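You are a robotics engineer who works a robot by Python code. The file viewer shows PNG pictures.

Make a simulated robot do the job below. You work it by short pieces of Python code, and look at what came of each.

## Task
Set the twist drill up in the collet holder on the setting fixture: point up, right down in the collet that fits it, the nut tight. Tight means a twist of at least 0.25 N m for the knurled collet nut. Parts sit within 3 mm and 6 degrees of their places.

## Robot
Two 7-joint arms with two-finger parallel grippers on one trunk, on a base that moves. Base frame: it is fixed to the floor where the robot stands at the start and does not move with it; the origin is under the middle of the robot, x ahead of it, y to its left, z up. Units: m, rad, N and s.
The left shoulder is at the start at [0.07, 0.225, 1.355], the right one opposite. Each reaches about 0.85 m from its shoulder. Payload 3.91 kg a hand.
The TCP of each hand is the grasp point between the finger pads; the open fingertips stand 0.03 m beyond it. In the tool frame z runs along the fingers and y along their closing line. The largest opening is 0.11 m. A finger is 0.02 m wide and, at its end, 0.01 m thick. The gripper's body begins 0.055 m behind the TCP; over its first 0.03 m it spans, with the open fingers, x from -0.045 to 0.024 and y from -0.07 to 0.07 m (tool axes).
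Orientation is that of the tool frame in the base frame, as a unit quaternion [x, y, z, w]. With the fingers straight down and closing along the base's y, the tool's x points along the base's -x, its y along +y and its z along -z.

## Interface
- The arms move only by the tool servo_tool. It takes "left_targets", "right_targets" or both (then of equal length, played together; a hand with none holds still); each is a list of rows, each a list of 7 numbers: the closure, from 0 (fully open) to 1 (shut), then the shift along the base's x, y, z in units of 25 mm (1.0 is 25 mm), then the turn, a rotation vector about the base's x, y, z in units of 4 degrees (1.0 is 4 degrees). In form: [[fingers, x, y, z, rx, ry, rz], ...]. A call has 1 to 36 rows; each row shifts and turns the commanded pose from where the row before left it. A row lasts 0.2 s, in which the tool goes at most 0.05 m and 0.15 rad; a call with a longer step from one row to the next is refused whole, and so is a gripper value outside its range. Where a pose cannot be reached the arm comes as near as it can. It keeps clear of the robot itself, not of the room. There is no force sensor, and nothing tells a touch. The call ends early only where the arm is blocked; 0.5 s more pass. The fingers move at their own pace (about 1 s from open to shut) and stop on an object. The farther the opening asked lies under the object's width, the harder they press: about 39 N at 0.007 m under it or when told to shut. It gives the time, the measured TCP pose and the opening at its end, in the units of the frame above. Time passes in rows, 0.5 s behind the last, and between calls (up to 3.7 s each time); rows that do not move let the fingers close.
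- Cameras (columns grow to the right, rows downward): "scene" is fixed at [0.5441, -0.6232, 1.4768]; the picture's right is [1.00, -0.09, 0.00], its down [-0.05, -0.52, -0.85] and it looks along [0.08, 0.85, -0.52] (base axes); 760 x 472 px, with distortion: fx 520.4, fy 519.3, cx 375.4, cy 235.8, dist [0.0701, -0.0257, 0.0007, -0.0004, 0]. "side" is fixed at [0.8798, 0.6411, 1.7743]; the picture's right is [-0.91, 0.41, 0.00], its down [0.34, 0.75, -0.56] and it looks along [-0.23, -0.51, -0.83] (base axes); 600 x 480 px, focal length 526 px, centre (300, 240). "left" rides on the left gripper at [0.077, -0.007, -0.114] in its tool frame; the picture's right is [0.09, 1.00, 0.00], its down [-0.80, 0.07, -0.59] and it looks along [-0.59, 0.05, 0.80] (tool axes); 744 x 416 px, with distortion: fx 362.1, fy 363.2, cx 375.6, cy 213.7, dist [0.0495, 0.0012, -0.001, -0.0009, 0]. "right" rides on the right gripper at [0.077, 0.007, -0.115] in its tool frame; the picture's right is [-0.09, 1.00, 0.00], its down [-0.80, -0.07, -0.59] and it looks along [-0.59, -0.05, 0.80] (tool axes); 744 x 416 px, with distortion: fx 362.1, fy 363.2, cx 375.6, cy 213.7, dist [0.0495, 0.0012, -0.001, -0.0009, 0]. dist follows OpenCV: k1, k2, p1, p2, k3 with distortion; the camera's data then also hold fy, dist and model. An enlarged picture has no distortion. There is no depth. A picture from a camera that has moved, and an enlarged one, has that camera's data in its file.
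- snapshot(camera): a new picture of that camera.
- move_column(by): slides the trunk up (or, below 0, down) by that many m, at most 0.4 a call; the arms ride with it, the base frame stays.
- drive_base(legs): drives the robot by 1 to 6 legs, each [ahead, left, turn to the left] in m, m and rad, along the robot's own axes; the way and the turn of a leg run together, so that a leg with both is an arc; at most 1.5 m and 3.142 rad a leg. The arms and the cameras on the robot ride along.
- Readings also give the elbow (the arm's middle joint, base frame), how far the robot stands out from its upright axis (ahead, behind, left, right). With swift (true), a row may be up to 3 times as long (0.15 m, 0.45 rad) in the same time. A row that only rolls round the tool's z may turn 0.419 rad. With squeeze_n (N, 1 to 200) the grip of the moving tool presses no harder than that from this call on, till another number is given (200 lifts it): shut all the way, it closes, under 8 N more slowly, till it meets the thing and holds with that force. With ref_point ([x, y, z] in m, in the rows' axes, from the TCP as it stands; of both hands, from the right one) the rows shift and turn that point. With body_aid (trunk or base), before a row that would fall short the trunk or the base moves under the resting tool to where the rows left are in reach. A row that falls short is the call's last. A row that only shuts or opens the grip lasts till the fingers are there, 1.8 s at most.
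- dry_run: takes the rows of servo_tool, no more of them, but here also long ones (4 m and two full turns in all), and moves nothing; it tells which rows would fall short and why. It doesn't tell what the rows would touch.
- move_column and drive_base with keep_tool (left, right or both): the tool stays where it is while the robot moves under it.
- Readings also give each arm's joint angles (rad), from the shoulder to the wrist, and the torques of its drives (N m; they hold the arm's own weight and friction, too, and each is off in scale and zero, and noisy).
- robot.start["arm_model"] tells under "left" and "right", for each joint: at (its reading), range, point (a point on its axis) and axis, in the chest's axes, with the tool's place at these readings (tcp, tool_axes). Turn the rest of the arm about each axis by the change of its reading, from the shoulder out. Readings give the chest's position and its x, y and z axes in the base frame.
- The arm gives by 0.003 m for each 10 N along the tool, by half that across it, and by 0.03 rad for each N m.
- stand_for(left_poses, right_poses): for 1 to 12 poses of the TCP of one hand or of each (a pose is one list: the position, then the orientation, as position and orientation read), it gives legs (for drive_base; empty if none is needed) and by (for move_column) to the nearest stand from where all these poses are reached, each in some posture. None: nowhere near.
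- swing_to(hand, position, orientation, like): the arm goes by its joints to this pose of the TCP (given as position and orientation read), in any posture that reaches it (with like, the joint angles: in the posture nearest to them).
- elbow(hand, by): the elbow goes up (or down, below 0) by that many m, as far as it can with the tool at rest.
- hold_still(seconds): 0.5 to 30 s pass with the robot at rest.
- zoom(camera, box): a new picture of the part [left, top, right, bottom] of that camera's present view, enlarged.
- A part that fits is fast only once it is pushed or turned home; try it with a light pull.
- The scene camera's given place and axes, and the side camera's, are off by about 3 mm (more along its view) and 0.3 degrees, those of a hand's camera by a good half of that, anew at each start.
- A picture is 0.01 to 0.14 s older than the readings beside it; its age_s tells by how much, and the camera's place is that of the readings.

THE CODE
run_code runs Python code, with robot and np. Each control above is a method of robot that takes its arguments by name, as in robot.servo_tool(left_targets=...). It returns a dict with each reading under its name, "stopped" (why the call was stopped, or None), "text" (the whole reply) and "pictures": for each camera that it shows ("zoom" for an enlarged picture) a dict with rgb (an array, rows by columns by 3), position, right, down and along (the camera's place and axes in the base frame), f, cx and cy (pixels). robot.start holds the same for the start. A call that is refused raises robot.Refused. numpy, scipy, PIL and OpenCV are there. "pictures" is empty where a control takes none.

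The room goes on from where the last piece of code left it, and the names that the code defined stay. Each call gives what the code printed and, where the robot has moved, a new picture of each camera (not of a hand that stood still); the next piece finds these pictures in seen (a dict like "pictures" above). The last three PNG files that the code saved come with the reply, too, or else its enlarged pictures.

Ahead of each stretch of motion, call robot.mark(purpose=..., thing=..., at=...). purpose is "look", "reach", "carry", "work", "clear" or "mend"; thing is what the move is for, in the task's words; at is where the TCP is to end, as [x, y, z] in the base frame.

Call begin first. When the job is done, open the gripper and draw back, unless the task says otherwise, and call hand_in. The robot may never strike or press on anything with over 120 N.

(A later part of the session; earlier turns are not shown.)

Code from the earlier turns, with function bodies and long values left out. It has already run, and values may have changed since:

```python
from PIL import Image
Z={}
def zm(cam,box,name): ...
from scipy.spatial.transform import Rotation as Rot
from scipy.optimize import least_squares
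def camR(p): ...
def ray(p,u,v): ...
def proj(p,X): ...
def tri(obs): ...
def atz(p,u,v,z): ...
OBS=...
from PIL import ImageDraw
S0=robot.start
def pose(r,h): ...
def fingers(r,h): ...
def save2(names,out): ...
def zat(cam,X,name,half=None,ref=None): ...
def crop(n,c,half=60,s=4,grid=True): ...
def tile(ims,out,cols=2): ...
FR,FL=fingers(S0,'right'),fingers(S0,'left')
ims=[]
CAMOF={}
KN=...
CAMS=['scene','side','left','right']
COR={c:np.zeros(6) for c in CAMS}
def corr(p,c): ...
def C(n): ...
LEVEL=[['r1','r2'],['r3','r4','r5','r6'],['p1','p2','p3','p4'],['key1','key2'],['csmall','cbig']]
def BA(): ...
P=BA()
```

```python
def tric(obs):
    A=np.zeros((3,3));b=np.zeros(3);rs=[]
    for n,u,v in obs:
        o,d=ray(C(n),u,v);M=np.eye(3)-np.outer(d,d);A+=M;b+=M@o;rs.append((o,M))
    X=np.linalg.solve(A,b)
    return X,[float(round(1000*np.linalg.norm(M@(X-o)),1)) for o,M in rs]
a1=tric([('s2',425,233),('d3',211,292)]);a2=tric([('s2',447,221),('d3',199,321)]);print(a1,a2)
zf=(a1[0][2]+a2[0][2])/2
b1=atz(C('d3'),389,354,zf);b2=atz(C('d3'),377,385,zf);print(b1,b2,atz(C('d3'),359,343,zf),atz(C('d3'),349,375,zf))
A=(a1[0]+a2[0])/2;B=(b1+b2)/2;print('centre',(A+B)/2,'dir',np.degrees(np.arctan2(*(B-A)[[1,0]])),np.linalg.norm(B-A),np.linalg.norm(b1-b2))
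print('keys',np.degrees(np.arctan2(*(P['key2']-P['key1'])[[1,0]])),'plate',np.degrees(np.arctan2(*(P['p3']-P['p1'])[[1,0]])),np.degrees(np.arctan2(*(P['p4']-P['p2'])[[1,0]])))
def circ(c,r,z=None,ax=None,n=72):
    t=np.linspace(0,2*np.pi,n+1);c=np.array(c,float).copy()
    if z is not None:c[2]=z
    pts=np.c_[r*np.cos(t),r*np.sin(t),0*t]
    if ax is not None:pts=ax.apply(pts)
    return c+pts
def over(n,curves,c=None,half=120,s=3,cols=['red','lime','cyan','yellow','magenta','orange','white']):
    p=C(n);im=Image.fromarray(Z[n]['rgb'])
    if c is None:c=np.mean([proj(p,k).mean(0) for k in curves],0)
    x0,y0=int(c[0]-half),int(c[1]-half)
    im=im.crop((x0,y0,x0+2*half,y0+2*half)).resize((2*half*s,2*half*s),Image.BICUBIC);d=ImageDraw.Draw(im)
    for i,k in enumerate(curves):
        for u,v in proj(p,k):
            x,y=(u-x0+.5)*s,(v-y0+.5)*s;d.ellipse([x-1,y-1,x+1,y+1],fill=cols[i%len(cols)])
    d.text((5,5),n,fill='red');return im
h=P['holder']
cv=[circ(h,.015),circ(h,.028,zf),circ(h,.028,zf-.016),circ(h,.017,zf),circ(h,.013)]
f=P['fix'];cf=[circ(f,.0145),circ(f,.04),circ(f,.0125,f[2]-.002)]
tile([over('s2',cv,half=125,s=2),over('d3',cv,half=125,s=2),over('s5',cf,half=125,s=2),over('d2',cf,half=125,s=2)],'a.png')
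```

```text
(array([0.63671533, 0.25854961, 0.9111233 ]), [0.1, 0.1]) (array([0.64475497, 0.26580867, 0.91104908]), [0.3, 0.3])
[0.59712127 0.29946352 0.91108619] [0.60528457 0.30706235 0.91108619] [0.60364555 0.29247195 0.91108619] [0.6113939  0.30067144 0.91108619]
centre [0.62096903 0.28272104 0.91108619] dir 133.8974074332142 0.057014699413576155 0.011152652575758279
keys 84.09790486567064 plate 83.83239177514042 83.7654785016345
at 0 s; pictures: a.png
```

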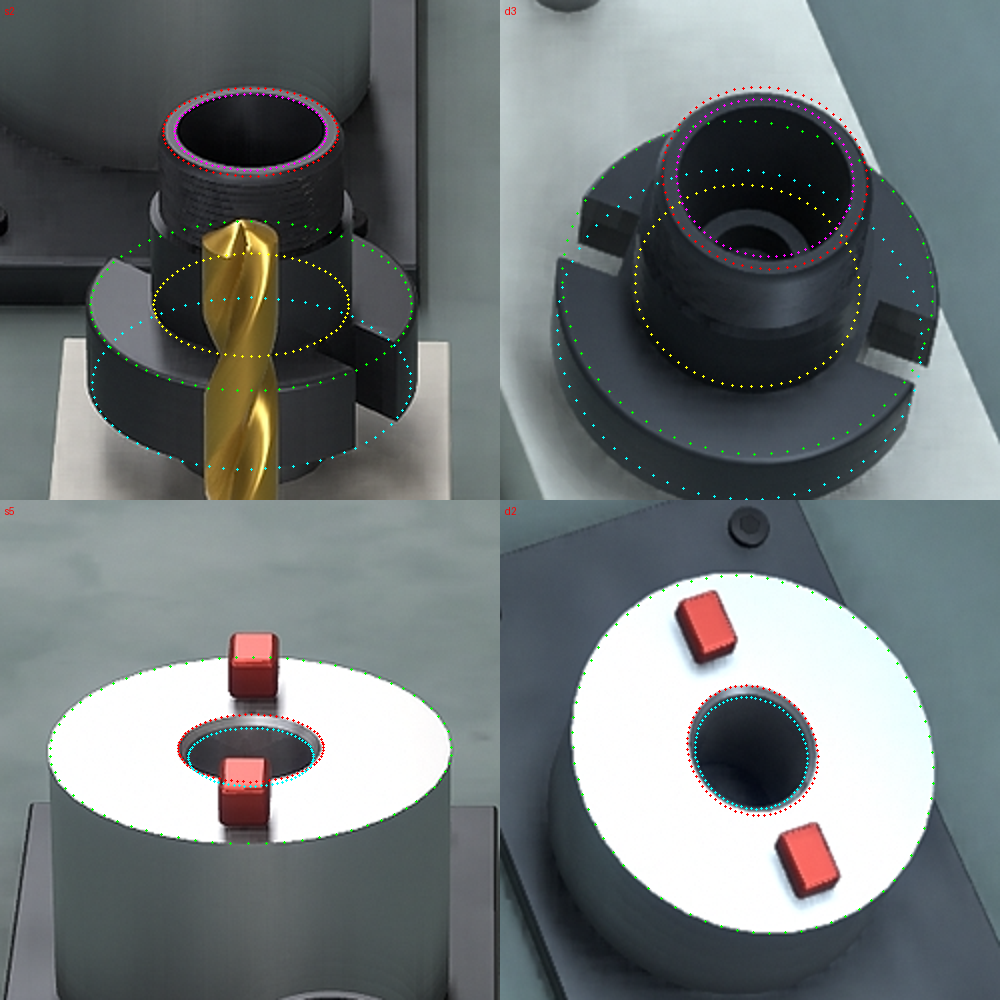

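```python
zm('right',[260,0,500,134],'r2');CAMOF['r2']='right'
zm('side',[380,180,600,370],'d6');CAMOF['d6']='side'
print('table corner',atz(C('scene0'),201,467,.849),atz(C('scene0'),317,130,.849),atz(C('side0'),359,135,.849),atz(C('side0'),72,203,.849),atz(C('scene0'),521,130,.849))
print('foot',atz(C('right0'),354,31,0))
o,d=ray(C('right0'),500,49)
for z in [0.05,.1,.15,.2,.3]:print(z,o+d*(z-o[2])/d[2])
for z in [.1,.2,.3]:print(z,[atz(C('side0'),u,v,z).round(3) for u,v in[(410,212),(440,203),(480,345),(520,322)]])
qd=[0,1,0,0]
print(robot.stand_for(left_poses=[[.62,.46,1.03]+qd,[.6,.09,.9]+qd,[.8675,-.1323,.885]+qd])['text'])
print(robot.stand_for(left_poses=[[.62,.46,1.03]+qd,[.62,.46,.95]+qd,[.6,.09,.9]+qd])['text'])
```

```text
r2 (417, 744, 3) {'position': array([ 0.2257, -0.0498,  1.2586]), 'right': array([ 8.870e-02,  9.961e-01, -2.000e-04]), 'down': array([ 0.8019, -0.0713,  0.5932]), 'along': array([ 0.5909, -0.0528, -0.805 ]), 'f': 1131.6, 'cx': 358.0, 'cy': 658.3, 'age_s': 0.016}
d6 (480, 600, 3) {'position': array([0.8798, 0.6411, 1.7743]), 'right': array([-0.9104,  0.4137,  0.    ]), 'down': array([ 0.3414,  0.7513, -0.5649]), 'along': array([-0.2337, -0.5143, -0.8252]), 'f': 1328.1, 'cx': -157.9, 'cy': 151.6, 'age_s': 0.033}
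table corner [ 0.35216865 -0.16803677  0.849     ] [0.49674076 1.10862576 0.849     ] [ 0.35828451 -0.16219682  0.849     ] [ 1.04418861 -0.2384783   0.849     ] [1.19142197 1.03938507 0.849     ]
foot [ 0.43713806 -0.13233824  0.        ]
0.05 [0.5185074  0.31219042 0.05      ]
0.1 [0.5062112  0.29715684 0.1       ]
0.15 [0.493915   0.28212325 0.15      ]
0.2 [0.4816188  0.26708967 0.2       ]
0.3 [0.45702639 0.23702251 0.3       ]
0.1 [array([-0.046, -0.347,  0.1  ]), array([-0.18 , -0.336,  0.1  ]), array([0.032, 0.241, 0.1  ]), array([-0.145,  0.227,  0.1  ])]
0.2 [array([ 0.009, -0.287,  0.2  ]), array([-0.117, -0.278,  0.2  ]), array([0.083, 0.265, 0.2  ]), array([-0.084,  0.252,  0.2  ])]
0.3 [array([ 0.064, -0.228,  0.3  ]), array([-0.054, -0.219,  0.3  ]), array([0.133, 0.289, 0.3  ]), array([-0.022,  0.277,  0.3  ])]
legs: [[0.15, 0.0, 0.0], [0.0, 0.0, -1.047]]
by: -0.1
legs: [[0.15, 0.0, 0.0]]
by: 0.0
at 0 s; pictures: scene, side, r2.png, d6.png
```

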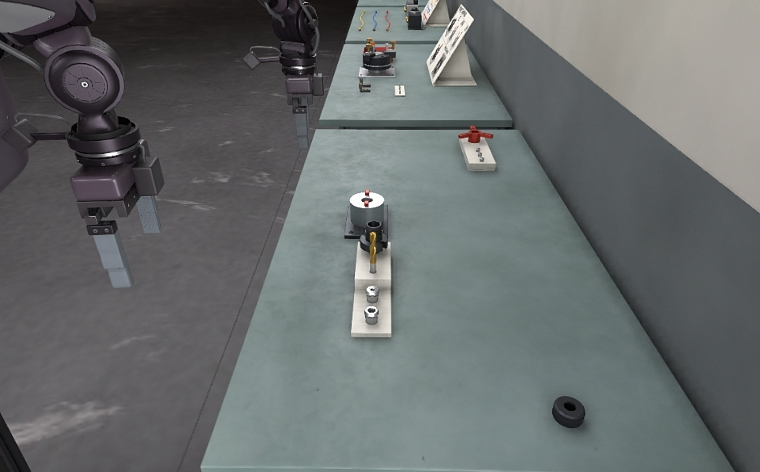

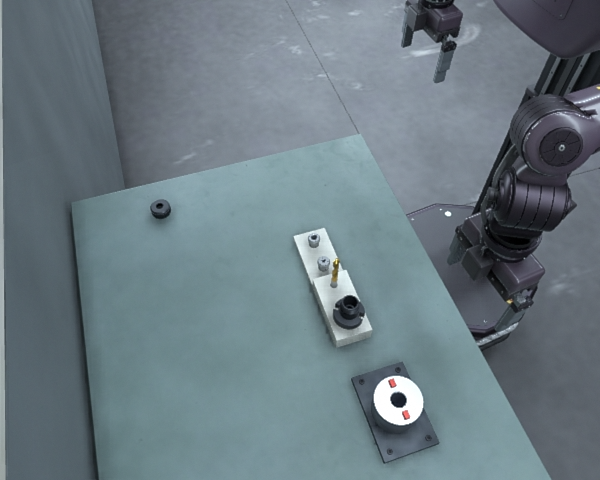

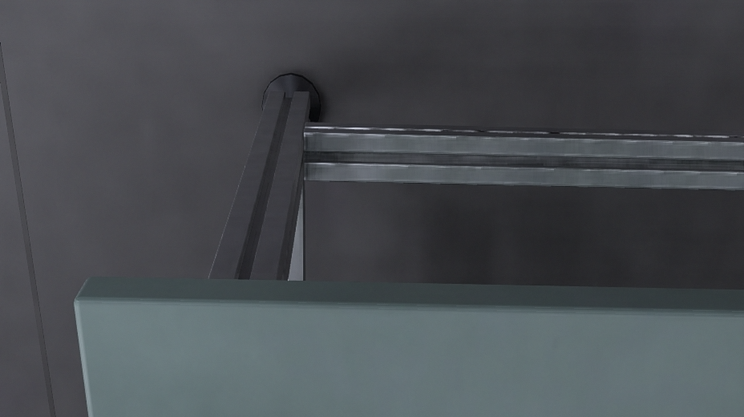

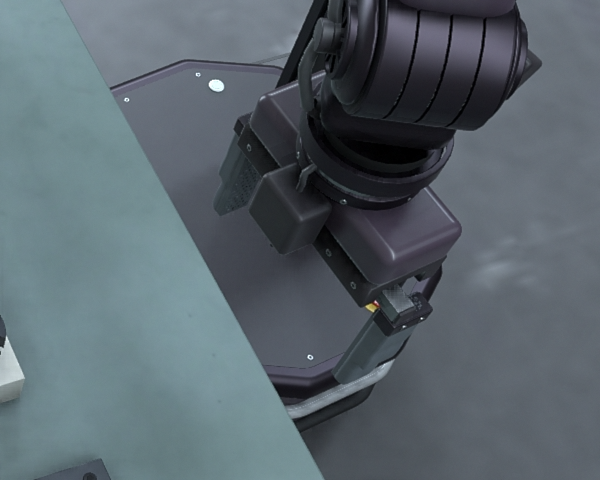

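```python
AM=robot.start['arm_model']
def fk(h,q,allp=False):
    m=AM[h];R=np.eye(3);t=np.zeros(3);ax=[];pt=[]
    for i in range(7):
        a=np.array(m['axis'][i]);a/=np.linalg.norm(a);p=np.array(m['point'][i])
        ax.append(R@a);pt.append(R@p+t)
        Ri=Rot.from_rotvec(a*(q[i]-m['at'][i])).as_matrix()
        t=t+R@(p-Ri@p);R=R@Ri
    T=R@np.array(m['tcp'])+t;Rt=R@np.array(m['tool_axes']).T
    return (T,Rt,np.array(ax),np.array(pt))
def ik(h,p,Rm,q0,it=80,margin=0.03):
    lo,hi=np.array(AM[h]['range']).T;q=np.array(q0,float)
    for k in range(it):
        T,Rt,ax,pt=fk(h,q)
        e=np.r_[p-T,0.2*Rot.from_matrix(Rm@Rt.T).as_rotvec()]
        J=np.vstack([np.cross(ax,T-pt).T,0.2*ax.T])
        d=np.minimum(q-lo,hi-q);mid=(lo+hi)/2
        g=np.where(d<0.5,(0.5-d)*np.sign(mid-q),0)
        Ji=J.T@np.linalg.inv(J@J.T+1e-4*np.eye(6))
        dq=Ji@e+(np.eye(7)-Ji@J)@g*(0.3 if k<it-15 else 0)
        dq*=min(1,0.3/np.abs(dq).max()) if np.abs(dq).max()>0 else 1
        q=np.clip(q+dq,lo+margin,hi-margin)
    T,Rt,ax,pt=fk(h,q);e=np.linalg.norm(np.r_[p-T,0.2*Rot.from_matrix(Rm@Rt.T).as_rotvec()])
    return q,e,pt[3]
def down(yaw,tilt=0):
    # yaw (deg) from the start orientation; tilt (deg) about the closing line
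    return Rot.from_euler('z',yaw,degrees=True)*Rot.from_quat([0,1,0,0])*Rot.from_euler('y',tilt,degrees=True)
def tochest(st,p,R):
    x,y,hd,z=st;Rc=Rot.from_euler('z',hd,degrees=True)
    return Rc.inv().apply(np.array(p)-[x,y,z]),(Rc.inv()*R).as_matrix()
qL=S0['left_joint angles']
T={'hold':([.6205,.282,.944],down(44)),'holdup':([.6205,.282,1.04],down(44)),'fixup':([.62,.46,1.04],down(-6)),'fix':([.62,.46,.958],down(-6)),'col':([.6,.09,.895],down(0)),'nut':([.8675,-.132,.882],down(-20)),'drillup':([.62,.46,1.12],down(0))}
for st in [(0,0,0,1.355),(0,0,0,1.25),(.1,0,0,1.3),(.1,0,-45,1.25),(.1,0,-45,1.15),(.1,0.05,-55,1.25),(.11,0.0,-35,1.2)]:
    print(st)
    for k,(p,R) in T.items():
        q,e,el=ik('left',*tochest(st,p,R),qL);print('   ',k,round(e*1000,1),q.round(2),el.round(2))
```

```text
(0, 0, 0, 1.355)
    hold 226.0 [-1.12  2.54  0.71  1.11 -0.85  0.43  2.97] [0.3  0.38 0.1 ]
    holdup 131.5 [-1.12  2.54  0.75  1.09 -1.01  0.53  2.97] [0.3  0.38 0.1 ]
    fixup 99.8 [-1.12  2.54  0.13  0.88 -0.41  0.92  2.29] [0.3  0.39 0.09]
    fix 190.6 [-1.12  2.54  0.11  0.87 -0.23  0.83  2.41] [0.3  0.39 0.09]
    col 319.6 [-1.12  2.54  0.7   1.3  -0.67  0.31  2.8 ] [0.3  0.38 0.1 ]
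    nut 705.6 [-1.12  2.54  0.63  0.8  -0.46  0.54  2.76] [0.3  0.38 0.1 ]
    drillup 66.1 [-1.12  2.54  0.22  0.86 -0.74  0.99  2.14] [0.3  0.39 0.09]
(0, 0, 0, 1.25)
    hold 124.0 [-1.12  2.54  0.75  1.09 -1.03  0.54  2.97] [0.3  0.38 0.1 ]
    holdup 82.8 [-1.12  2.54  0.86  1.02 -1.28  0.59  2.88] [0.3  0.38 0.1 ]
    fixup 74.3 [-1.12  2.54  0.24  0.83 -0.85  1.01  1.96] [0.3  0.39 0.09]
    fix 81.3 [-1.12  2.54  0.15  0.88 -0.49  0.94  2.23] [0.3  0.39 0.09]
    col 238.1 [-1.12  2.54  0.84  1.3  -0.9   0.4   2.72] [0.3  0.38 0.1 ]
    nut 657.6 [-1.12  2.54  0.6   0.77 -0.5   0.69  2.79] [0.3  0.38 0.1 ]
    drillup 104.9 [-0.99  2.54  0.12  0.84 -0.88  1.16  2.04] [0.28 0.39 0.12]
(0.1, 0, 0, 1.3)
    hold 101.4 [-1.12  2.45  0.79  1.54 -1.    0.24  2.97] [0.29 0.4  0.09]
    holdup 38.2 [-1.12  2.37  0.98  1.57 -1.27  0.28  2.97] [0.27 0.42 0.09]
    fixup 0.0 [-0.92  2.33  0.38  1.35 -0.99  0.57  1.91] [0.24 0.44 0.12]
    fix 0.0 [-1.11  2.38  0.33  1.31 -0.74  0.53  2.03] [0.27 0.43 0.08]
    col 198.8 [-1.12  2.54  0.8   1.62 -0.81  0.18  2.88] [0.3  0.38 0.1 ]
    nut 586.1 [-1.12  2.54  0.78  0.96 -0.67  0.48  2.68] [0.3  0.38 0.1 ]
    drillup 0.0 [-0.74  2.4   0.31  1.35 -1.1   0.69  1.96] [0.23 0.42 0.16]
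(0.1, 0, -45, 1.25)
    hold 0.0 [ 1.08  2.2  -1.53  1.98 -1.13  0.12  2.94] [-0.08  0.48  0.08]
    holdup 0.0 [ 0.86  2.36 -1.18  2.04 -1.21  0.36  2.97] [-0.08  0.45  0.14]
    fixup 0.0 [ 0.72  2.41 -1.48  1.59 -1.01  0.58  1.63] [-0.07  0.44  0.16]
    fix 0.0 [ 0.56  2.28 -1.66  1.61 -0.59  0.56  1.85] [-0.03  0.46  0.15]
    col 0.0 [ 0.26  1.79 -0.76  2.14 -1.04 -0.07  2.8 ] [0.07 0.52 0.05]
    nut 179.4 [-1.12  2.54  0.15  0.82 -0.32  0.88  2.9 ] [0.3  0.39 0.09]
    drillup 0.0 [ 0.56  2.52 -1.35  1.56 -1.06  0.76  1.7 ] [-0.06  0.41  0.2 ]
(0.1, 0, -45, 1.15)
    hold 0.0 [ 0.85  2.37 -1.17  2.04 -1.21  0.37  2.97] [-0.08  0.45  0.14]
    holdup 0.0 [ 0.71  2.52 -0.91  2.   -1.32  0.63  2.91] [-0.08  0.41  0.19]
    fixup 4.6 [ 0.53  2.54 -1.31  1.54 -1.1   0.8   1.57] [-0.05  0.41  0.21]
    fix 0.0 [ 0.69  2.44 -1.44  1.59 -1.02  0.62  1.63] [-0.07  0.43  0.17]
    col 0.0 [ 0.3   2.07 -0.58  2.28 -1.09  0.21  2.89] [0.04 0.49 0.13]
    nut 95.2 [-1.12  2.54  0.18  0.82 -0.57  1.    2.73] [0.3  0.39 0.09]
    drillup 27.8 [ 0.43  2.54 -1.2   1.38 -1.32  0.95  1.47] [-0.03  0.41  0.22]
(0.1, 0.05, -55, 1.25)
    hold 1.5 [ 1.18  2.39 -1.65  2.06 -1.14  0.09  2.97] [-0.13  0.44  0.08]
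    holdup 5.5 [ 1.05  2.51 -1.32  2.12 -1.29  0.31  2.97] [-0.13  0.42  0.12]
    fixup 28.8 [ 0.69  2.54 -1.68  1.72 -0.82  0.62  1.76] [-0.09  0.41  0.18]
    fix 0.0 [ 0.31  2.35 -1.9   1.73 -0.09  0.58  2.14] [-0.    0.45  0.19]
    col 0.0 [ 0.63  1.87 -1.18  2.2  -1.01 -0.09  2.88] [0.03 0.51 0.06]
    nut 152.0 [-1.12  2.54  0.08  0.85 -0.3   0.88  2.96] [0.3  0.39 0.09]
    drillup 67.5 [ 0.81  2.54 -1.44  1.64 -1.24  0.64  1.65] [-0.1   0.41  0.17]
(0.11, 0.0, -35, 1.2)
    hold 13.8 [ 0.84  2.04 -1.09  2.03 -1.27  0.19  2.97] [-0.02  0.5   0.09]
    holdup 11.4 [ 0.69  2.2  -0.75  2.03 -1.39  0.44  2.97] [-0.03  0.47  0.14]
    fixup 0.0 [ 0.5   2.38 -1.11  1.65 -1.08  0.65  1.7 ] [-0.03  0.44  0.18]
    fix 0.0 [ 0.63  2.23 -1.27  1.65 -1.01  0.48  1.72] [-0.03  0.47  0.14]
    col 0.0 [-0.55  1.94  0.22  2.16 -1.11  0.07  2.92] [0.14 0.5  0.09]
    nut 219.2 [-1.12  2.54  0.28  0.81 -0.46  0.92  2.83] [0.3  0.39 0.09]
    drillup 0.0 [ 0.36  2.52 -1.01  1.58 -1.13  0.86  1.73] [-0.01  0.41  0.22]
at 0 s; pictures: none, as the robot has not moved
```

```python
rng=np.random.default_rng(0)
def marg(h,q):
    lo,hi=np.array(AM[h]['range']).T;return np.minimum(q-lo,hi-q)
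def allik(h,st,p,R,n=25):
    lo,hi=np.array(AM[h]['range']).T;out=[]
    for i in range(n):
        q,e,el=ik(h,*tochest(st,p,R),rng.uniform(lo,hi),it=60)
        if e<5e-4:out.append((marg(h,q)[:6].min(),q,el))
    out.sort(key=lambda a:-a[0]);return out
for st in [(0,0,0,1.25),(.1,0,0,1.25),(.1,0,-40,1.2)]:
    print(st)
    for k,(p,R) in T.items():
        o=allik('left',st,p,R)
        print('  ',k,len(o))
        for m,q,el in o[:3]:print('       ',round(m,2),q.round(2),el.round(2))
print(robot.dry_run(left_targets=[[0,(.6205-.4887)/.025,(.282-.4064)/.025,(1.04-1.1193)/.025,0,0,5],[0,0,0,-3.8,0,0,0]])['text'])
```

```text
(0, 0, 0, 1.25)
   hold 10
        0.2 [ 1.77 -0.2   2.28  0.96  1.11  0.53 -1.62] [0.36 0.18 0.05]
        0.2 [ 1.76 -0.2   2.26  0.96  1.12  0.52 -1.61] [0.36 0.18 0.05]
        0.2 [ 1.76 -0.21  2.26  0.96  1.13  0.52 -1.6 ] [0.36 0.18 0.05]
   holdup 8
        0.22 [ 1.98 -0.19  2.35  1.02  1.18  0.7  -1.62] [0.34 0.18 0.11]
        0.21 [ 1.98 -0.19  2.34  1.02  1.18  0.7  -1.62] [0.34 0.18 0.11]
        0.21 [ 1.98 -0.19  2.33  1.02  1.19  0.69 -1.61] [0.34 0.18 0.11]
   fixup 5
        0.09 [ 1.85  0.34  2.48  0.56  1.2   0.98 -2.64] [0.34 0.33 0.06]
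        0.03 [ 0.97  0.33  0.27  0.96 -0.11 -1.97 -0.42] [ 0.31  0.33 -0.14]
        0.03 [ 0.97  0.32  0.29  0.96 -0.16 -1.97 -0.38] [ 0.31  0.32 -0.14]
   fix 8
        0.31 [ 1.11  0.45  0.31  0.45 -1.16 -1.67  0.52] [ 0.31  0.36 -0.1 ]
        0.28 [ 1.09  0.3   0.    0.54  1.08 -1.73 -1.45] [ 0.33  0.31 -0.11]
        0.28 [ 1.08  0.3   0.    0.54  1.08 -1.73 -1.45] [ 0.33  0.31 -0.12]
   col 12
        0.35 [ 1.64  0.08 -2.18  0.92 -1.11  0.41  2.48] [0.37 0.23 0.01]
        0.35 [ 1.64  0.08 -2.17  0.92 -1.12  0.41  2.48] [0.37 0.23 0.01]
        0.21 [ 0.63 -0.14 -0.23  1.15  0.11 -1.8   0.16] [ 0.26  0.18 -0.23]
   nut 0
   drillup 0
(0.1, 0, 0, 1.25)
   hold 0
   holdup 0
   fixup 11
        0.25 [ 2.01 -0.02  2.07  1.31  1.21  0.54 -2.96] [0.34 0.23 0.12]
        0.22 [-0.82  2.35  0.38  1.35 -1.1   0.62  1.86] [0.23 0.43 0.14]
        0.21 [-0.81  2.36  0.36  1.35 -1.08  0.63  1.87] [0.23 0.43 0.14]
   fix 8
        0.26 [ 1.79 -0.03  2.03  1.26  1.2   0.35 -2.92] [0.36 0.23 0.06]
        0.18 [-0.96  2.38  0.28  1.36 -0.81  0.58  2.01] [0.26 0.43 0.11]
        0.18 [ 1.86  0.98 -2.18  1.23 -1.28  0.27  1.7 ] [0.24 0.46 0.04]
   col 8
        0.34 [ 1.69  0.34 -2.06  1.5  -1.13  0.15  2.73] [0.35 0.31 0.03]
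        0.23 [ 1.59  0.38 -1.91  1.47 -1.24  0.06  2.67] [0.35 0.32 0.  ]
        0.06 [ 0.3  -0.09 -0.28  1.63  0.   -1.95  0.29] [ 0.17  0.19 -0.28]
   nut 0
   drillup 10
        0.26 [ 2.21  0.02  2.13  1.3   1.21  0.77 -2.84] [0.31 0.25 0.17]
        0.26 [ 2.21  0.02  2.13  1.3   1.21  0.77 -2.84] [0.31 0.25 0.17]
        0.12 [-0.67  2.44  0.31  1.3  -1.2   0.77  1.89] [0.22 0.41 0.17]
(0.1, 0, -40, 1.2)
   hold 5
        0.47 [ 2.14  0.24  1.82  2.04  0.97  0.32 -2.42] [0.31 0.31 0.15]
        0.47 [ 2.14  0.24  1.82  2.04  0.97  0.32 -2.42] [0.31 0.31 0.15]
        0.46 [ 2.23  0.27  1.86  2.06  0.86  0.36 -2.46] [0.29 0.32 0.17]
   holdup 3
        0.45 [ 2.37  0.11  1.66  2.06  0.97  0.6  -2.43] [0.27 0.28 0.21]
        0.45 [ 2.37  0.11  1.66  2.06  0.97  0.6  -2.43] [0.27 0.28 0.21]
        0.44 [ 2.33  0.11  1.64  2.06  1.02  0.58 -2.42] [0.28 0.28 0.21]
   fixup 6
        0.33 [2.64 0.59 1.47 1.65 0.81 0.77 2.7 ] [0.18 0.41 0.21]
        0.32 [2.64 0.59 1.47 1.65 0.81 0.77 2.7 ] [0.18 0.41 0.21]
        0.24 [2.72 0.58 1.5  1.67 0.68 0.8  2.63] [0.16 0.4  0.22]
   fix 8
        0.3 [ 0.79  2.27 -1.41  1.59 -1.08  0.46  1.64] [-0.06  0.47  0.13]
        0.29 [ 0.72  2.28 -1.41  1.6  -1.01  0.49  1.68] [-0.05  0.46  0.14]
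        0.28 [ 0.71  2.28 -1.41  1.6  -1.    0.5   1.68] [-0.05  0.46  0.14]
   col 5
        0.17 [ 2.11 -0.23  2.25  2.2   0.85  0.15 -2.71] [0.32 0.17 0.14]
        0.13 [ 2.06 -0.27  2.2   2.19  0.91  0.13 -2.69] [0.33 0.16 0.13]
        0.13 [ 2.06 -0.27  2.2   2.19  0.92  0.13 -2.68] [0.33 0.16 0.13]
   nut 8
        0.42 [ 1.1   0.29  0.15  0.46 -0.5  -1.58  0.52] [ 0.33  0.31 -0.11]
        0.42 [ 1.11  0.19  0.09  0.46  0.5  -1.58 -0.36] [ 0.34  0.28 -0.11]
        0.42 [ 1.1   0.29  0.15  0.46 -0.51 -1.58  0.53] [ 0.33  0.31 -0.11]
   drillup 4
        0.12 [2.85 0.45 1.46 1.61 0.67 1.01 2.75] [0.14 0.37 0.25]
        0.11 [2.85 0.45 1.46 1.62 0.66 1.01 2.74] [0.14 0.37 0.25]
        0.03 [ 0.6   2.43 -1.04  1.45 -1.44  0.69  1.54] [-0.05  0.43  0.18]
left hand would fall short: row 1, 2 (row 1: joint 1, 2 at its end (1 is at the shoulder); short by 0.06 m and 0.105 rad; another posture of the arm reaches the last pose; with body_aid the robot looks for a place from which the rows are in reach)
at 0 s; pictures: scene, side
```

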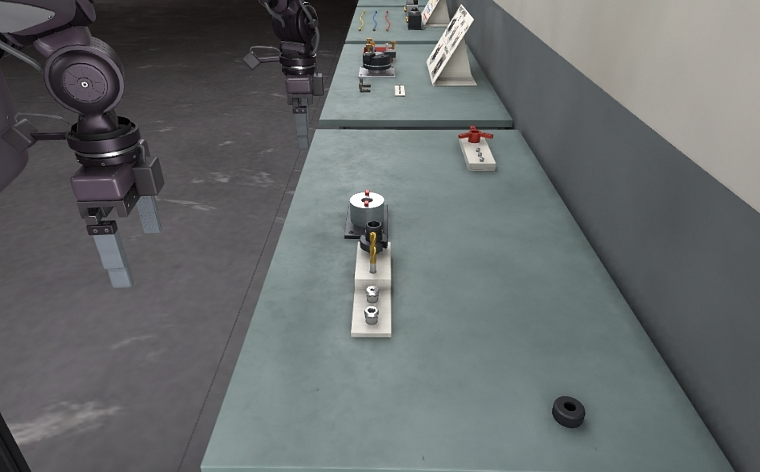

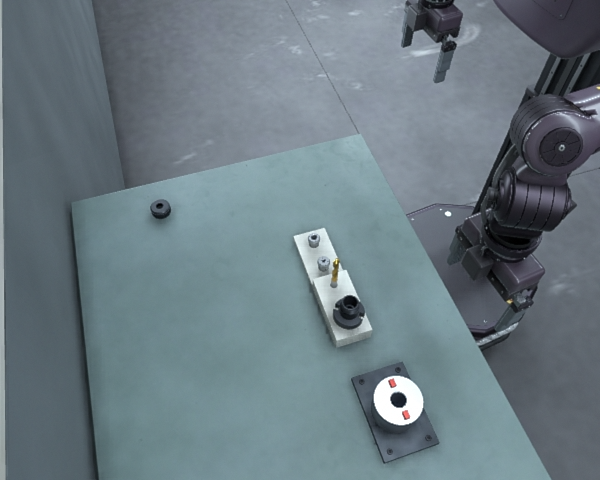

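```python
qR=S0['right_joint angles']
def follow(h,st,q,p0,R0,p1,R1,n=8):
    worst=0;mm=9
    rv=(R1*R0.inv()).as_rotvec()
    for s in np.linspace(0,1,n+1)[1:]:
        q,e,el=ik(h,*tochest(st,p0+s*(np.array(p1)-p0),Rot.from_rotvec(s*rv)*R0),q,it=30);worst=max(worst,e);mm=min(mm,marg(h,q)[:6].min())
    return q,worst,mm,el
seq=[('holdup',[.6205,.282,1.04],down(44)),('hold',[.6205,.282,.944],down(44)),('fixup',[.62,.46,1.04],down(-6)),('fix',[.62,.46,.958],down(-6)),('colup',[.6,.09,1.02],down(-6)),('col',[.6,.09,.895],down(-6)),('nutup',[.85,-.1,.95],down(-20)),('nut',[.8675,-.132,.882],down(-20)),('mid',[.7,.2,1.05],down(0)),('fix2',[.62,.46,.98],down(20)),('drillup',[.62,.46,1.12],down(0))]
for st in [(.11,.2,45,1.25),(.11,.2,45,1.15),(.11,.15,45,1.2),(.11,.15,55,1.2),(.11,.2,35,1.2)]:
    print(st);q=np.array(qR);Tt,Rt,_,_=fk('right',q);Rc=Rot.from_euler('z',st[2],degrees=True)
    p0=Rc.apply(Tt)+[st[0],st[1],st[3]];R0=Rc*Rot.from_matrix(Rt)
    for k,p,R in seq:
        q,w,mm,el=follow('right',st,q,p0,R0,p,R);p0,R0=np.array(p),R
        print('   ',k,round(w*1000,1),round(mm,2),q.round(2),(Rc.apply(el)+[st[0],st[1],st[3]]).round(2))
```

```text
(0.11, 0.2, 45, 1.25)
    holdup 163.2 0.03 [ 2.64  0.83 -2.54  2.05 -1.02  0.51 -2.97] [0.55 0.02 1.43]
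    hold 179.6 0.03 [ 2.39  0.81 -2.54  2.01 -0.84  0.34 -2.97] [0.58 0.05 1.4 ]
    fixup 147.1 0.03 [ 2.16  0.4  -2.34  1.52 -1.09  0.56 -2.78] [0.56 0.18 1.4 ]
    fix 0.0 0.23 [ 1.95  0.42 -2.29  1.47 -1.05  0.4  -2.79] [0.58 0.2  1.34]
    colup 100.1 0.03 [ 0.69  2.03 -0.78  2.32 -1.31  0.23 -2.97] [ 0.46 -0.16  1.35]
    col 41.4 0.03 [-0.62  2.54 -0.58  2.24 -0.06  0.09 -2.97] [0.55 0.07 1.44]
    nutup 30.1 0.03 [-0.95  2.28 -0.89  1.1   0.54  0.81 -2.72] [0.6  0.03 1.35]
    nut 36.5 0.03 [-1.12  2.04 -0.47  0.84  0.21  0.89 -2.97] [ 0.6  -0.02  1.29]
    mid 46.4 0.03 [-0.34  2.54 -0.21  1.95 -0.52  0.65 -2.97] [0.51 0.03 1.47]
    fix2 104.9 0.03 [-1.07  2.54  0.71  1.54 -0.92  0.5  -2.97] [0.59 0.13 1.36]
    drillup 96.4 0.03 [-0.95  2.54  1.    1.44 -1.39  0.59 -2.97] [0.58 0.13 1.39]
(0.11, 0.2, 45, 1.15)
    holdup 164.3 0.03 [ 2.92  0.71 -2.54  2.03 -1.07  0.79 -2.97] [0.5  0.   1.38]
    hold 163.4 0.03 [ 2.65  0.83 -2.54  2.05 -1.03  0.52 -2.97] [0.55 0.01 1.33]
    fixup 133.8 0.03 [ 2.4   0.31 -2.45  1.48 -1.09  0.83 -2.8 ] [0.52 0.18 1.35]
    fix 0.0 0.13 [ 2.2   0.39 -2.36  1.52 -1.09  0.61 -2.78] [0.55 0.18 1.31]
    colup 381.2 0.03 [ 2.57  1.6  -1.42  2.03 -1.44  0.8  -2.97] [ 0.53 -0.12  1.16]
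    col 340.2 0.03 [-0.09  2.54 -0.64  2.36 -0.39  0.34 -2.97] [ 0.47 -0.02  1.39]
    nutup 77.1 0.03 [-0.76  2.4  -1.12  1.13  0.74  0.93 -2.58] [0.58 0.04 1.3 ]
    nut 0.0 0.19 [-0.94  2.19 -0.94  0.92  0.66  0.93 -2.65] [0.59 0.   1.24]
    mid 83.8 0.03 [-0.16  2.54 -0.19  1.9  -0.67  0.9  -2.97] [0.48 0.   1.39]
    fix2 108.3 0.03 [-0.83  2.54  0.66  1.56 -0.97  0.72 -2.97] [0.57 0.11 1.31]
    drillup 124.0 0.03 [-0.69  2.54  0.77  1.35 -1.36  0.93 -2.97] [0.55 0.09 1.34]
(0.11, 0.15, 45, 1.2)
    holdup 151.6 0.03 [ 2.76  0.52 -2.54  2.   -0.77  0.74 -2.97] [0.5  0.02 1.44]
    hold 160.0 0.03 [ 2.5   0.56 -2.54  1.98 -0.71  0.52 -2.97] [0.54 0.05 1.4 ]
    fixup 130.9 0.03 [ 2.21  0.19 -2.42  1.3  -1.06  0.79 -2.78] [0.52 0.18 1.37]
    fix 0.0 0.16 [ 2.02  0.24 -2.35  1.3  -1.04  0.6  -2.78] [0.55 0.19 1.32]
    colup 185.5 0.03 [ 2.32  1.62 -1.82  2.22 -1.44  0.35 -2.97] [ 0.53 -0.17  1.2 ]
    col 151.6 0.03 [-0.35  2.45 -0.38  2.29 -0.46  0.19 -2.97] [ 0.52 -0.04  1.41]
    nutup 29.1 0.03 [-0.82  2.44 -0.93  1.25  0.5   0.85 -2.69] [0.58 0.01 1.34]
    nut 0.0 0.11 [-1.04  2.25 -0.76  1.02  0.47  0.84 -2.72] [ 0.6  -0.02  1.28]
    mid 43.7 0.03 [-0.34  2.54 -0.01  1.86 -0.7   0.76 -2.97] [ 0.51 -0.01  1.43]
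    fix2 156.0 0.03 [-1.04  2.54  0.74  1.4  -0.99  0.64 -2.97] [0.59 0.08 1.32]
    drillup 153.8 0.03 [-0.9   2.54  0.93  1.23 -1.4   0.76 -2.97] [0.57 0.07 1.35]
(0.11, 0.15, 55, 1.2)
    holdup 158.6 0.03 [ 2.75  1.03 -2.54  2.02 -1.35  0.49 -2.97] [ 0.58 -0.01  1.34]
    hold 159.7 0.03 [ 2.5   1.09 -2.54  2.03 -1.18  0.29 -2.97] [0.61 0.01 1.31]
    fixup 129.2 0.03 [ 2.28  0.49 -2.41  1.5  -1.17  0.65 -2.78] [0.56 0.17 1.37]
    fix 0.0 0.16 [ 2.07  0.55 -2.33  1.5  -1.13  0.46 -2.77] [0.59 0.18 1.32]
    colup 154.6 0.03 [ 0.41  2.54 -0.71  2.43 -0.82  0.53 -2.97] [ 0.43 -0.1   1.42]
    col 38.0 0.03 [-0.26  2.54 -0.79  2.37 -0.2   0.17 -2.97] [0.53 0.03 1.43]
    nutup 39.5 0.03 [-0.75  2.3  -1.25  1.24  0.73  0.78 -2.6 ] [0.6  0.05 1.33]
    nut 0.0 0.27 [-0.89  2.07 -1.06  1.01  0.61  0.8  -2.68] [0.62 0.   1.27]
    mid 53.5 0.03 [-0.12  2.54 -0.35  1.99 -0.63  0.75 -2.97] [0.5  0.01 1.44]
    fix2 66.2 0.03 [-0.9   2.54  0.58  1.55 -0.93  0.61 -2.97] [0.58 0.15 1.34]
    drillup 60.6 0.03 [-0.78  2.54  0.81  1.38 -1.4   0.74 -2.97] [0.57 0.14 1.37]
(0.11, 0.2, 35, 1.2)
    holdup 165.0 0.03 [ 2.79  0.3  -2.54  2.03 -0.48  0.79 -2.97] [0.43 0.05 1.47]
    hold 177.1 0.03 [ 2.53  0.33 -2.54  2.   -0.47  0.58 -2.97] [0.49 0.08 1.43]
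    fixup 145.7 0.03 [ 2.23  0.08 -2.39  1.31 -1.    0.82 -2.8 ] [0.5  0.18 1.37]
    fix 0.0 0.18 [ 2.04  0.11 -2.34  1.3  -0.99  0.63 -2.8 ] [0.53 0.19 1.32]
    colup 130.2 0.03 [ 2.9   1.41 -2.54  2.16 -1.44  0.35 -2.97] [ 0.49 -0.17  1.25]
    col 117.8 0.03 [ 2.01  1.51 -2.18  2.14 -1.42 -0.07 -2.97] [ 0.49 -0.17  1.2 ]
    nutup 633.2 0.03 [ 2.8   0.79 -2.54  1.16 -0.69  1.71 -2.97] [ 0.48 -0.07  1.4 ]
    nut 742.8 0.03 [ 2.94  0.81 -2.54  1.7  -0.37  1.64 -2.97] [ 0.46 -0.09  1.41]
    mid 322.1 0.03 [ 2.59  0.72 -2.54  1.74 -1.14  0.66 -2.97] [ 0.51 -0.03  1.39]
    fix2 83.4 0.03 [ 2.21  0.   -2.54  1.39 -0.65  0.8  -2.97] [0.49 0.2  1.37]
    drillup 17.2 0.03 [ 2.42 -0.01 -2.54  1.28 -0.87  1.07 -2.85] [0.46 0.18 1.42]
at 0 s; pictures: none, as the robot has not moved
```

```python
def ik(h,p,Rm,q0,it=80,margin=0.03,free7=True):
    lo,hi=np.array(AM[h]['range']).T.copy();q=np.array(q0,float)
    if free7:lo[6],hi[6]=-99,99
    for k in range(it):
        T,Rt,ax,pt=fk(h,q)
        e=np.r_[p-T,0.2*Rot.from_matrix(Rm@Rt.T).as_rotvec()]
        J=np.vstack([np.cross(ax,T-pt).T,0.2*ax.T])
        d=np.minimum(q-lo,hi-q);mid=(lo+hi)/2
        g=np.where(d<0.6,(0.6-d)*np.sign(mid-q),0)
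        Ji=J.T@np.linalg.inv(J@J.T+1e-4*np.eye(6))
        dq=Ji@e+(np.eye(7)-Ji@J)@g*(0.3 if k<it-10 else 0)
        dq*=min(1,0.3/max(1e-9,np.abs(dq).max()))
        q=np.clip(q+dq,lo+margin,hi-margin)
    T,Rt,ax,pt=fk(h,q);e=np.linalg.norm(np.r_[p-T,0.2*Rot.from_matrix(Rm@Rt.T).as_rotvec()])
    return q,e,pt[3]
def runseq(h,st,q,seq,show=True):
    q=np.array(q);Tt,Rt,_,_=fk(h,q);Rc=Rot.from_euler('z',st[2],degrees=True)
    p0=Rc.apply(Tt)+[st[0],st[1],st[3]];R0=Rc*Rot.from_matrix(Rt);out=[]
    for k,p,R in seq:
        q,w,mm,el=follow(h,st,q,p0,R0,p,R,n=6);p0,R0=np.array(p),R;out.append((k,round(w*1000),round(float(mm),2)))
        if show:print('   ',k,round(w*1000,1),round(mm,2),q.round(2),(Rc.apply(el)+[st[0],st[1],st[3]]).round(2))
    return out
for st in [(.11,.2,45,1.25),(.11,.2,30,1.25),(.11,.25,45,1.2),(.11,.15,45,1.25)]:
    print(st);runseq('right',st,qR,seq)
```

```text
(0.11, 0.2, 45, 1.25)
    holdup 0.0 0.07 [ 2.27  1.06 -2.24  2.01 -1.4   0.27 -3.84] [ 0.59 -0.    1.34]
    hold 0.0 0.08 [ 1.92  1.08 -2.15  1.95 -1.27  0.05 -3.87] [0.6  0.01 1.29]
    fixup 0.0 0.22 [ 2.1   0.43 -2.25  1.49 -1.17  0.51 -2.83] [0.57 0.18 1.38]
    fix 0.0 0.3 [ 1.89  0.46 -2.19  1.45 -1.14  0.34 -2.84] [0.59 0.19 1.33]
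    colup 83.7 0.03 [ 0.72  2.01 -0.8   2.32 -1.33  0.22 -3.35] [ 0.47 -0.16  1.34]
    col 0.0 0.18 [ 0.15  1.92 -0.76  2.2  -0.89 -0.04 -3.37] [ 0.52 -0.12  1.34]
    nutup 0.0 0.44 [-0.6   1.94 -0.29  1.02 -0.86  0.71 -3.79] [ 0.57 -0.06  1.32]
    nut 12.7 0.03 [-1.12  1.98 -0.27  0.84 -0.2   0.89 -3.34] [ 0.59 -0.03  1.28]
    mid 0.0 0.33 [-0.34  2.23  0.1   1.9  -1.07  0.49 -3.32] [ 0.54 -0.02  1.42]
    fix2 67.3 0.03 [-1.12  2.54  0.92  1.49 -1.13  0.38 -3.27] [0.59 0.14 1.35]
    drillup 60.6 0.03 [-0.95  2.54  1.    1.44 -1.38  0.59 -3.03] [0.58 0.13 1.39]
(0.11, 0.2, 30, 1.25)
    holdup 0.0 0.21 [ 2.19  0.58 -2.24  1.79 -1.17  0.43 -3.84] [0.54 0.01 1.39]
    hold 0.0 0.3 [ 1.9   0.61 -2.17  1.73 -1.13  0.2  -3.87] [0.57 0.02 1.32]
    fixup 0.0 0.33 [ 2.02 -0.01 -2.24  1.15 -1.14  0.68 -2.94] [0.51 0.19 1.37]
    fix 0.0 0.33 [ 1.81  0.01 -2.18  1.09 -1.13  0.49 -2.97] [0.53 0.2  1.31]
    colup 17.0 0.03 [ 2.34  1.31 -2.3   2.14 -1.44  0.16 -3.31] [ 0.49 -0.17  1.3 ]
    col 10.7 0.03 [ 1.71  1.3  -2.06  2.02 -1.24 -0.12 -3.39] [ 0.51 -0.16  1.25]
    nutup 0.0 0.15 [ 1.67  0.92 -2.22  0.55 -1.32  0.51 -4.17] [ 0.56 -0.07  1.26]
    nut 21.1 0.03 [ 1.37  0.75 -2.54  0.21 -0.87  1.03 -3.89] [ 0.57 -0.02  1.19]
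    mid 0.0 0.11 [ 2.18  0.77 -2.27  1.62 -1.31  0.41 -3.44] [ 0.55 -0.04  1.37]
    fix2 0.0 0.22 [ 1.87  0.01 -2.19  1.11 -1.13  0.54 -3.41] [0.52 0.19 1.33]
    drillup 0.0 0.24 [ 2.2  -0.06 -2.32  1.13 -1.13  0.9  -3.05] [0.48 0.19 1.42]
(0.11, 0.25, 45, 1.2)
    holdup 12.1 0.03 [ 2.69  1.13 -2.53  2.09 -1.44  0.4  -3.93] [ 0.56 -0.    1.32]
    hold 13.0 0.03 [ 2.11  1.28 -2.16  2.08 -1.44  0.1  -3.94] [0.58 0.   1.24]
    fixup 0.0 0.05 [ 2.29  0.56 -2.3   1.67 -1.23  0.57 -2.84] [0.57 0.18 1.36]
    fix 0.0 0.25 [ 2.07  0.61 -2.23  1.67 -1.19  0.37 -2.83] [0.59 0.18 1.31]
    colup 126.5 0.03 [ 0.65  2.36 -0.77  2.33 -1.16  0.45 -3.5 ] [ 0.39 -0.1   1.37]
    col 0.0 0.18 [ 0.56  2.11 -1.07  2.27 -0.96  0.08 -3.51] [ 0.46 -0.1   1.32]
    nutup 0.0 0.4 [-0.48  1.99 -0.5   0.93 -0.87  0.86 -3.89] [ 0.56 -0.01  1.29]
    nut 0.0 0.19 [-0.96  1.94 -0.46  0.77 -0.23  1.01 -3.43] [0.58 0.   1.24]
    mid 0.0 0.27 [-0.06  2.29 -0.12  1.93 -1.11  0.6  -3.45] [ 0.5  -0.    1.39]
    fix2 10.9 0.03 [-0.96  2.54  0.81  1.69 -1.12  0.46 -3.25] [0.58 0.18 1.34]
    drillup 27.3 0.03 [-0.73  2.54  0.88  1.57 -1.39  0.71 -3.06] [0.55 0.15 1.38]
(0.11, 0.15, 45, 1.25)
    holdup 0.0 0.17 [ 2.23  0.87 -2.26  1.9  -1.3   0.34 -3.76] [0.59 0.   1.37]
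    hold 0.0 0.18 [ 1.91  0.9  -2.17  1.84 -1.21  0.12 -3.79] [0.61 0.01 1.31]
    fixup 0.0 0.27 [ 2.04  0.26 -2.26  1.27 -1.17  0.6  -2.85] [0.55 0.18 1.37]
    fix 0.0 0.31 [ 1.84  0.28 -2.2   1.23 -1.13  0.43 -2.87] [0.57 0.19 1.32]
    colup 92.7 0.03 [ 1.64  1.67 -1.46  2.27 -1.44  0.11 -3.23] [ 0.52 -0.18  1.25]
    col 40.9 0.03 [-0.34  1.94 -0.24  2.19 -0.89 -0.03 -3.2 ] [ 0.55 -0.13  1.34]
    nutup 0.0 0.44 [-0.63  1.99 -0.21  1.12 -0.87  0.66 -3.69] [ 0.57 -0.1   1.33]
    nut 0.0 0.07 [-1.08  2.03 -0.21  0.94 -0.35  0.81 -3.37] [ 0.59 -0.07  1.29]
    mid 0.0 0.28 [-0.54  2.28  0.31  1.82 -1.08  0.5  -3.25] [ 0.56 -0.04  1.41]
    fix2 134.2 0.03 [-1.12  2.54  0.94  1.35 -1.12  0.43 -3.27] [0.59 0.09 1.35]
    drillup 125.8 0.03 [-1.04  2.54  1.06  1.26 -1.42  0.58 -3.07] [0.59 0.08 1.37]
at 0 s; pictures: none, as the robot has not moved
```

```python
def rod(a,t):
    K=np.array([[0,-a[2],a[1]],[a[2],0,-a[0]],[-a[1],a[0],0]]);return np.eye(3)+np.sin(t)*K+(1-np.cos(t))*K@K
AX={h:[np.array(a)/np.linalg.norm(a) for a in AM[h]['axis']] for h in AM};PT={h:np.array(AM[h]['point']) for h in AM}
def fk(h,q):
    m=AM[h];R=np.eye(3);t=np.zeros(3);ax=[];pt=[]
    for i in range(7):
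        a=AX[h][i];p=PT[h][i];ax.append(R@a);pt.append(R@p+t);Ri=rod(a,q[i]-m['at'][i]);t=t+R@(p-Ri@p);R=R@Ri
    return (R@np.array(m['tcp'])+t,R@np.array(m['tool_axes']).T,np.array(ax),np.array(pt))
import time,itertools
poses=[('hold',[.6205,.282,.944]),('holdup',[.6205,.282,1.04]),('fix',[.62,.46,.95]),('drillup',[.62,.46,1.11]),('col',[.6,.09,.895]),('colup',[.6,.09,1.0]),('drl',[.612,.2065,1.04]),('nut',[.8675,-.132,.882])]
res=[];t0=time.time()
for y,hd,z in itertools.product([.05,.12,.2,.28],[15,25,35,45],[1.2,1.28,1.35]):
    x=.10+.11*(y-.1);st=(x,y,hd,z);ms=[]
    for k,p in poses:
        q,e,el=ik('right',*tochest(st,p,down(hd-40)),[1.9,.5,-2.1,1.5,-1.15,.3,-2.2],it=35)
        ms.append(marg('right',q)[:6].min() if e<1e-3 else -e*10)
    res.append((min(ms[:-1]),st,np.round(ms,2)))
res.sort(key=lambda a:-a[0])
for r in res[:14]:print(r)
print()
res.sort(key=lambda a:-min(a[2]))
for r in res[:8]:print(r)
print(time.time()-t0)
```

```text
(np.float64(0.2317692990709589), (0.1198, 0.28, 15, 1.35), array([ 0.41,  0.38,  0.23,  0.27,  0.47,  0.27,  0.32, -1.34]))
(np.float64(0.19180084423035493), (0.1198, 0.28, 25, 1.35), array([ 0.4 ,  0.31,  0.39,  0.37,  0.5 ,  0.19,  0.23, -1.17]))
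(np.float64(0.1821303681175226), (0.111, 0.2, 35, 1.35), array([ 0.4 ,  0.31,  0.38,  0.34,  0.51,  0.18,  0.22, -0.36]))
(np.float64(0.17768811765258574), (0.1022, 0.12, 45, 1.35), array([0.39, 0.29, 0.36, 0.29, 0.51, 0.18, 0.21, 0.33]))
(np.float64(0.1768748481329301), (0.111, 0.2, 25, 1.35), array([ 0.41,  0.37,  0.18,  0.25,  0.47,  0.26,  0.32, -1.22]))
(np.float64(0.14797772704505174), (0.1198, 0.28, 15, 1.28), array([ 0.38,  0.36,  0.26,  0.25,  0.33,  0.15,  0.29, -1.54]))
(np.float64(0.1263989529190539), (0.111, 0.2, 25, 1.28), array([ 0.38,  0.35,  0.24,  0.22,  0.33,  0.13,  0.28, -0.72]))
(np.float64(0.10221489673591488), (0.1198, 0.28, 35, 1.35), array([ 0.38,  0.22,  0.41,  0.34,  0.57,  0.18,  0.1 , -0.32]))
(np.float64(0.09334543160346276), (0.111, 0.2, 45, 1.35), array([0.38, 0.21, 0.4 , 0.31, 0.54, 0.19, 0.09, 0.23]))
(np.float64(0.06533254198899208), (0.1022, 0.12, 35, 1.28), array([0.36, 0.32, 0.17, 0.07, 0.32, 0.11, 0.26, 0.19]))
(np.float64(0.038841522005074625), (0.1198, 0.28, 15, 1.2), array([ 0.36,  0.32,  0.27,  0.2 ,  0.19,  0.04,  0.25, -1.6 ]))
(np.float64(-0.012629721990278524), (0.111, 0.2, 25, 1.2), array([ 0.35,  0.31,  0.25,  0.12,  0.17, -0.01,  0.24, -0.73]))
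(np.float64(-0.017713776904644592), (0.1198, 0.28, 45, 1.35), array([ 0.36,  0.09,  0.39,  0.26,  0.5 ,  0.32, -0.02, -0.38]))
(np.float64(-0.12927757598151157), (0.1022, 0.12, 35, 1.35), array([ 0.41,  0.35, -0.13,  0.18,  0.47,  0.25,  0.31, -0.09]))

(np.float64(0.17768811765258574), (0.1022, 0.12, 45, 1.35), array([0.39, 0.29, 0.36, 0.29, 0.51, 0.18, 0.21, 0.33]))
(np.float64(0.09334543160346276), (0.111, 0.2, 45, 1.35), array([0.38, 0.21, 0.4 , 0.31, 0.54, 0.19, 0.09, 0.23]))
(np.float64(0.06533254198899208), (0.1022, 0.12, 35, 1.28), array([0.36, 0.32, 0.17, 0.07, 0.32, 0.11, 0.26, 0.19]))
(np.float64(-0.12927757598151157), (0.1022, 0.12, 35, 1.35), array([ 0.41,  0.35, -0.13,  0.18,  0.47,  0.25,  0.31, -0.09]))
(np.float64(-0.20951771291323118), (0.1198, 0.28, 35, 1.28), array([ 0.26,  0.12,  0.37,  0.31,  0.31, -0.07, -0.21, -0.17]))
(np.float64(-0.23585595084712443), (0.111, 0.2, 35, 1.28), array([ 0.33,  0.26,  0.36,  0.29,  0.3 , -0.24,  0.13,  0.08]))
(np.float64(-0.27218656173296324), (0.111, 0.2, 45, 1.28), array([ 0.25,  0.1 ,  0.35,  0.28,  0.32,  0.04, -0.27,  0.34]))
(np.float64(-0.2811253503658985), (0.1022, 0.12, 45, 1.28), array([ 0.32,  0.23,  0.33,  0.23,  0.29, -0.28,  0.11,  0.4 ]))
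16.880404949188232
at 0 s; pictures: none, as the robot has not moved
```

```python
def show(r,h='right'):
    p,R=pose(r,h);x=R.apply([1,0,0]);z=R.apply([0,0,1])
    print('stopped',r['stopped'],'t',r['time_s'],h,p.round(4),'yaw',round((np.degrees(np.arctan2(x[1],x[0])))%360-180,2),'z-axis',z.round(4),'open',r[h+'_opening'])
    print('  q',r[h+'_joint angles'],'tau',r[h+'_joint torques'],'base',r['robot x, y, heading'],'chest',r['chest position'])
robot.mark(purpose='reach',thing='collet holder',at=[0.6205,0.2822,0.944])
last=robot.drive_base(legs=[[0.139,0.0724,0.785]])
print(last['text']);show(last)
```

```text
time_s: 2.9
left_position: [0.1632, 0.7497, 1.1185]
left_orientation: [-0.377, 0.926, -0.002, -0.001]
left_opening: 0.1101
left_joint angles: [-0.716, 2.272, 0.38, 1.658, -1.059, 0.468, 2.164]
left_joint torques: [10.68, 5.03, 8.1, -2.69, -0.14, 0.06, 0.0]
left_elbow: [-0.0625, 0.5883, 1.4917]
right_position: [0.3548, 0.2878, 1.1454]
right_orientation: [-0.378, 0.926, -0.001, -0.001]
right_opening: 0.1099
right_joint angles: [1.963, 0.464, -1.696, 2.334, -1.365, 0.286, -2.836]
right_joint torques: [10.18, 1.35, 6.59, -1.89, 0.02, 0.05, 0.13]
right_elbow: [0.573, 0.1016, 1.4586]
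trunk travel left (down, up): [-0.85, 0.09]
robot x, y, heading: [0.0996, 0.1155, 0.776]
stands out: [0.542, 0.265, 0.529, 0.403]
chest position: [0.1007, 0.1217, 1.3536]
chest axes: [[0.714, 0.7001, -0.0043], [-0.7001, 0.714, -0.0019], [0.0018, 0.0044, 1.0]]
stopped None t 2.9 right [0.3548 0.2878 1.1454] yaw 44.41 z-axis [-0.0011 -0.0026 -1.    ] open 0.1099
  q [1.963, 0.464, -1.696, 2.334, -1.365, 0.286, -2.836] tau [10.18, 1.35, 6.59, -1.89, 0.02, 0.05, 0.13] base [0.0996, 0.1155, 0.776] chest [0.1007, 0.1217, 1.3536]
at 3 s; pictures: scene, right, left, side
```

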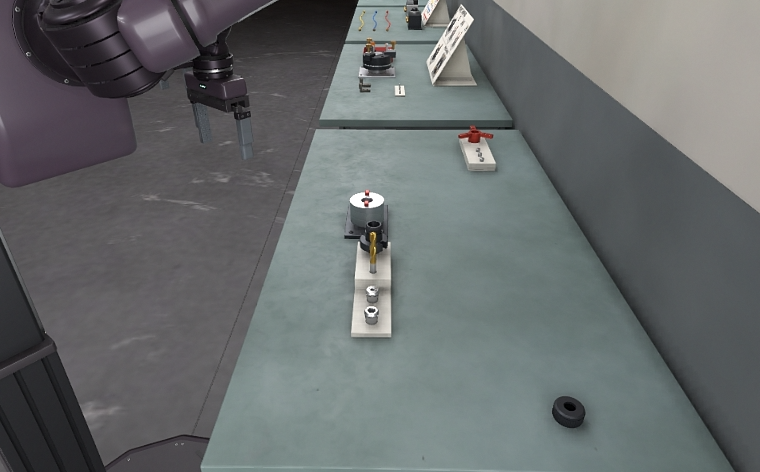

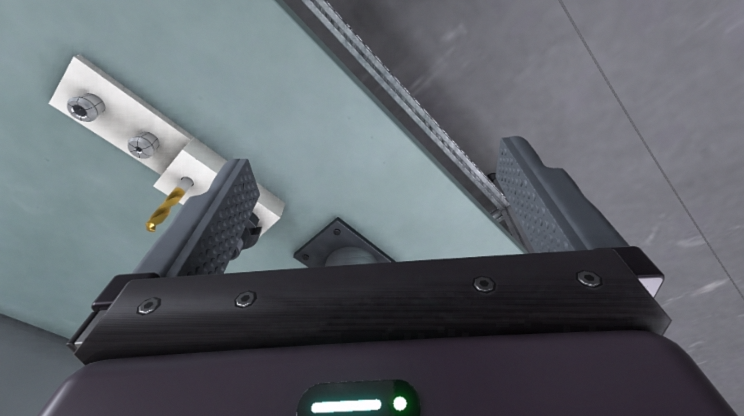

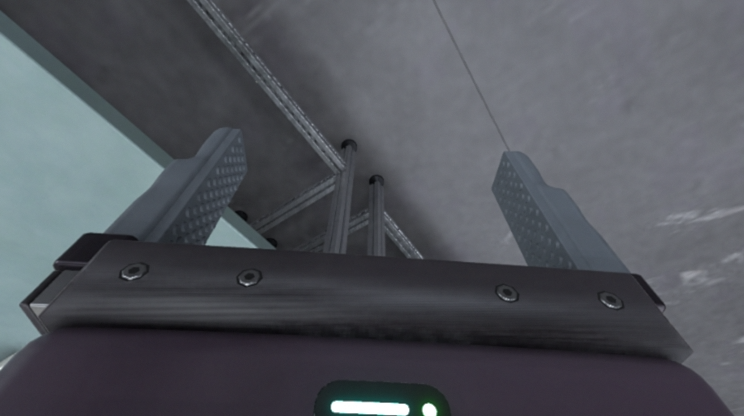

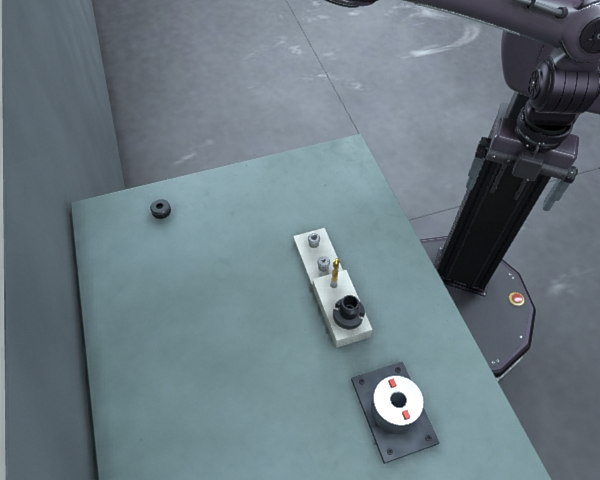

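```python
def zc(cam,X,name,half=None):
    ref=corr(robot.snapshot(camera=cam)['pictures'][cam],COR[cam]);CAMOF[name]=cam
    return zat(cam,X,name,half,ref)
zc('right',P['csmall'],'r3',half=90)
pts=[P[k] for k in['r1','r2','r3','r4','cbig','csmall','tip']]
print(proj(C('r3'),np.array(pts)).round(1))
def clo(w): return float(np.clip(1-w/0.11,0,1))
def rows_for(p0,R0,c0,wps,smooth=True):
    # wps: (position, rotation, closure, metres per row); rotation may be a Rot or a rotvec (relative, base axes)
    Ps=[np.array(p0,float)];dR=[];Cs=[];R=R0;c=c0
    for p,R1,c1,v in wps:
        rv=(R1*R.inv()).as_rotvec() if isinstance(R1,Rot) else np.array(R1,float)
        p=np.array(p,float);a=Ps[-1]
        n=int(max(1,np.ceil(np.linalg.norm(p-a)/v-1e-6),np.ceil(np.linalg.norm(rv)/0.135)))
        for i in range(1,n+1):
            Ps.append(a+(p-a)*i/n);dR.append(rv/n);Cs.append(c+(c1-c)*i/n)
        R=Rot.from_rotvec(rv)*R;c=c1
    dP=np.diff(np.array(Ps),axis=0);dR=np.array(dR)
    if smooth:
        k=[.25,.5,.25]
        dP=np.array([np.convolve(dP[:,i],k) for i in range(3)]).T;dR=np.array([np.convolve(dR[:,i],k) for i in range(3)]).T
        Cs=[Cs[0]]+Cs+[Cs[-1]]
    return [[float(cc)]+[float(x) for x in a/.025]+[float(x) for x in np.degrees(b)/4] for cc,a,b in zip(Cs,dP,dR)]
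CL={'right':0.0}
def plan(wps,smooth=True):
    p,R=pose(last,'right');return rows_for(p,R,CL['right'],wps,smooth)
def go(rows,**kw):
    global last
    for i in range(0,len(rows),36):
        last=robot.servo_tool(right_targets=rows[i:i+36],**kw);CL['right']=rows[min(i+35,len(rows)-1)][0]
        if last['stopped']:print(last['text']);break
    show(last);return last
HP=np.array([0.6207,0.2823,0.944]);YH=-46.1
rows=plan([([HP[0],HP[1],1.03],down(YH),clo(.062),.035),([HP[0],HP[1],0.99],down(YH),clo(.062),.02)])
print(len(rows),robot.dry_run(right_targets=rows)['text'])
```

```text
[[173.5   2.4]
 [117.2 108.5]
 [408.3 209.4]
 [341.  294.1]
 [181.1 124.6]
 [308.3 210.3]
 [328.  392. ]]
16 every row is in reach
at 3 s; pictures: scene, side, r3.png
```

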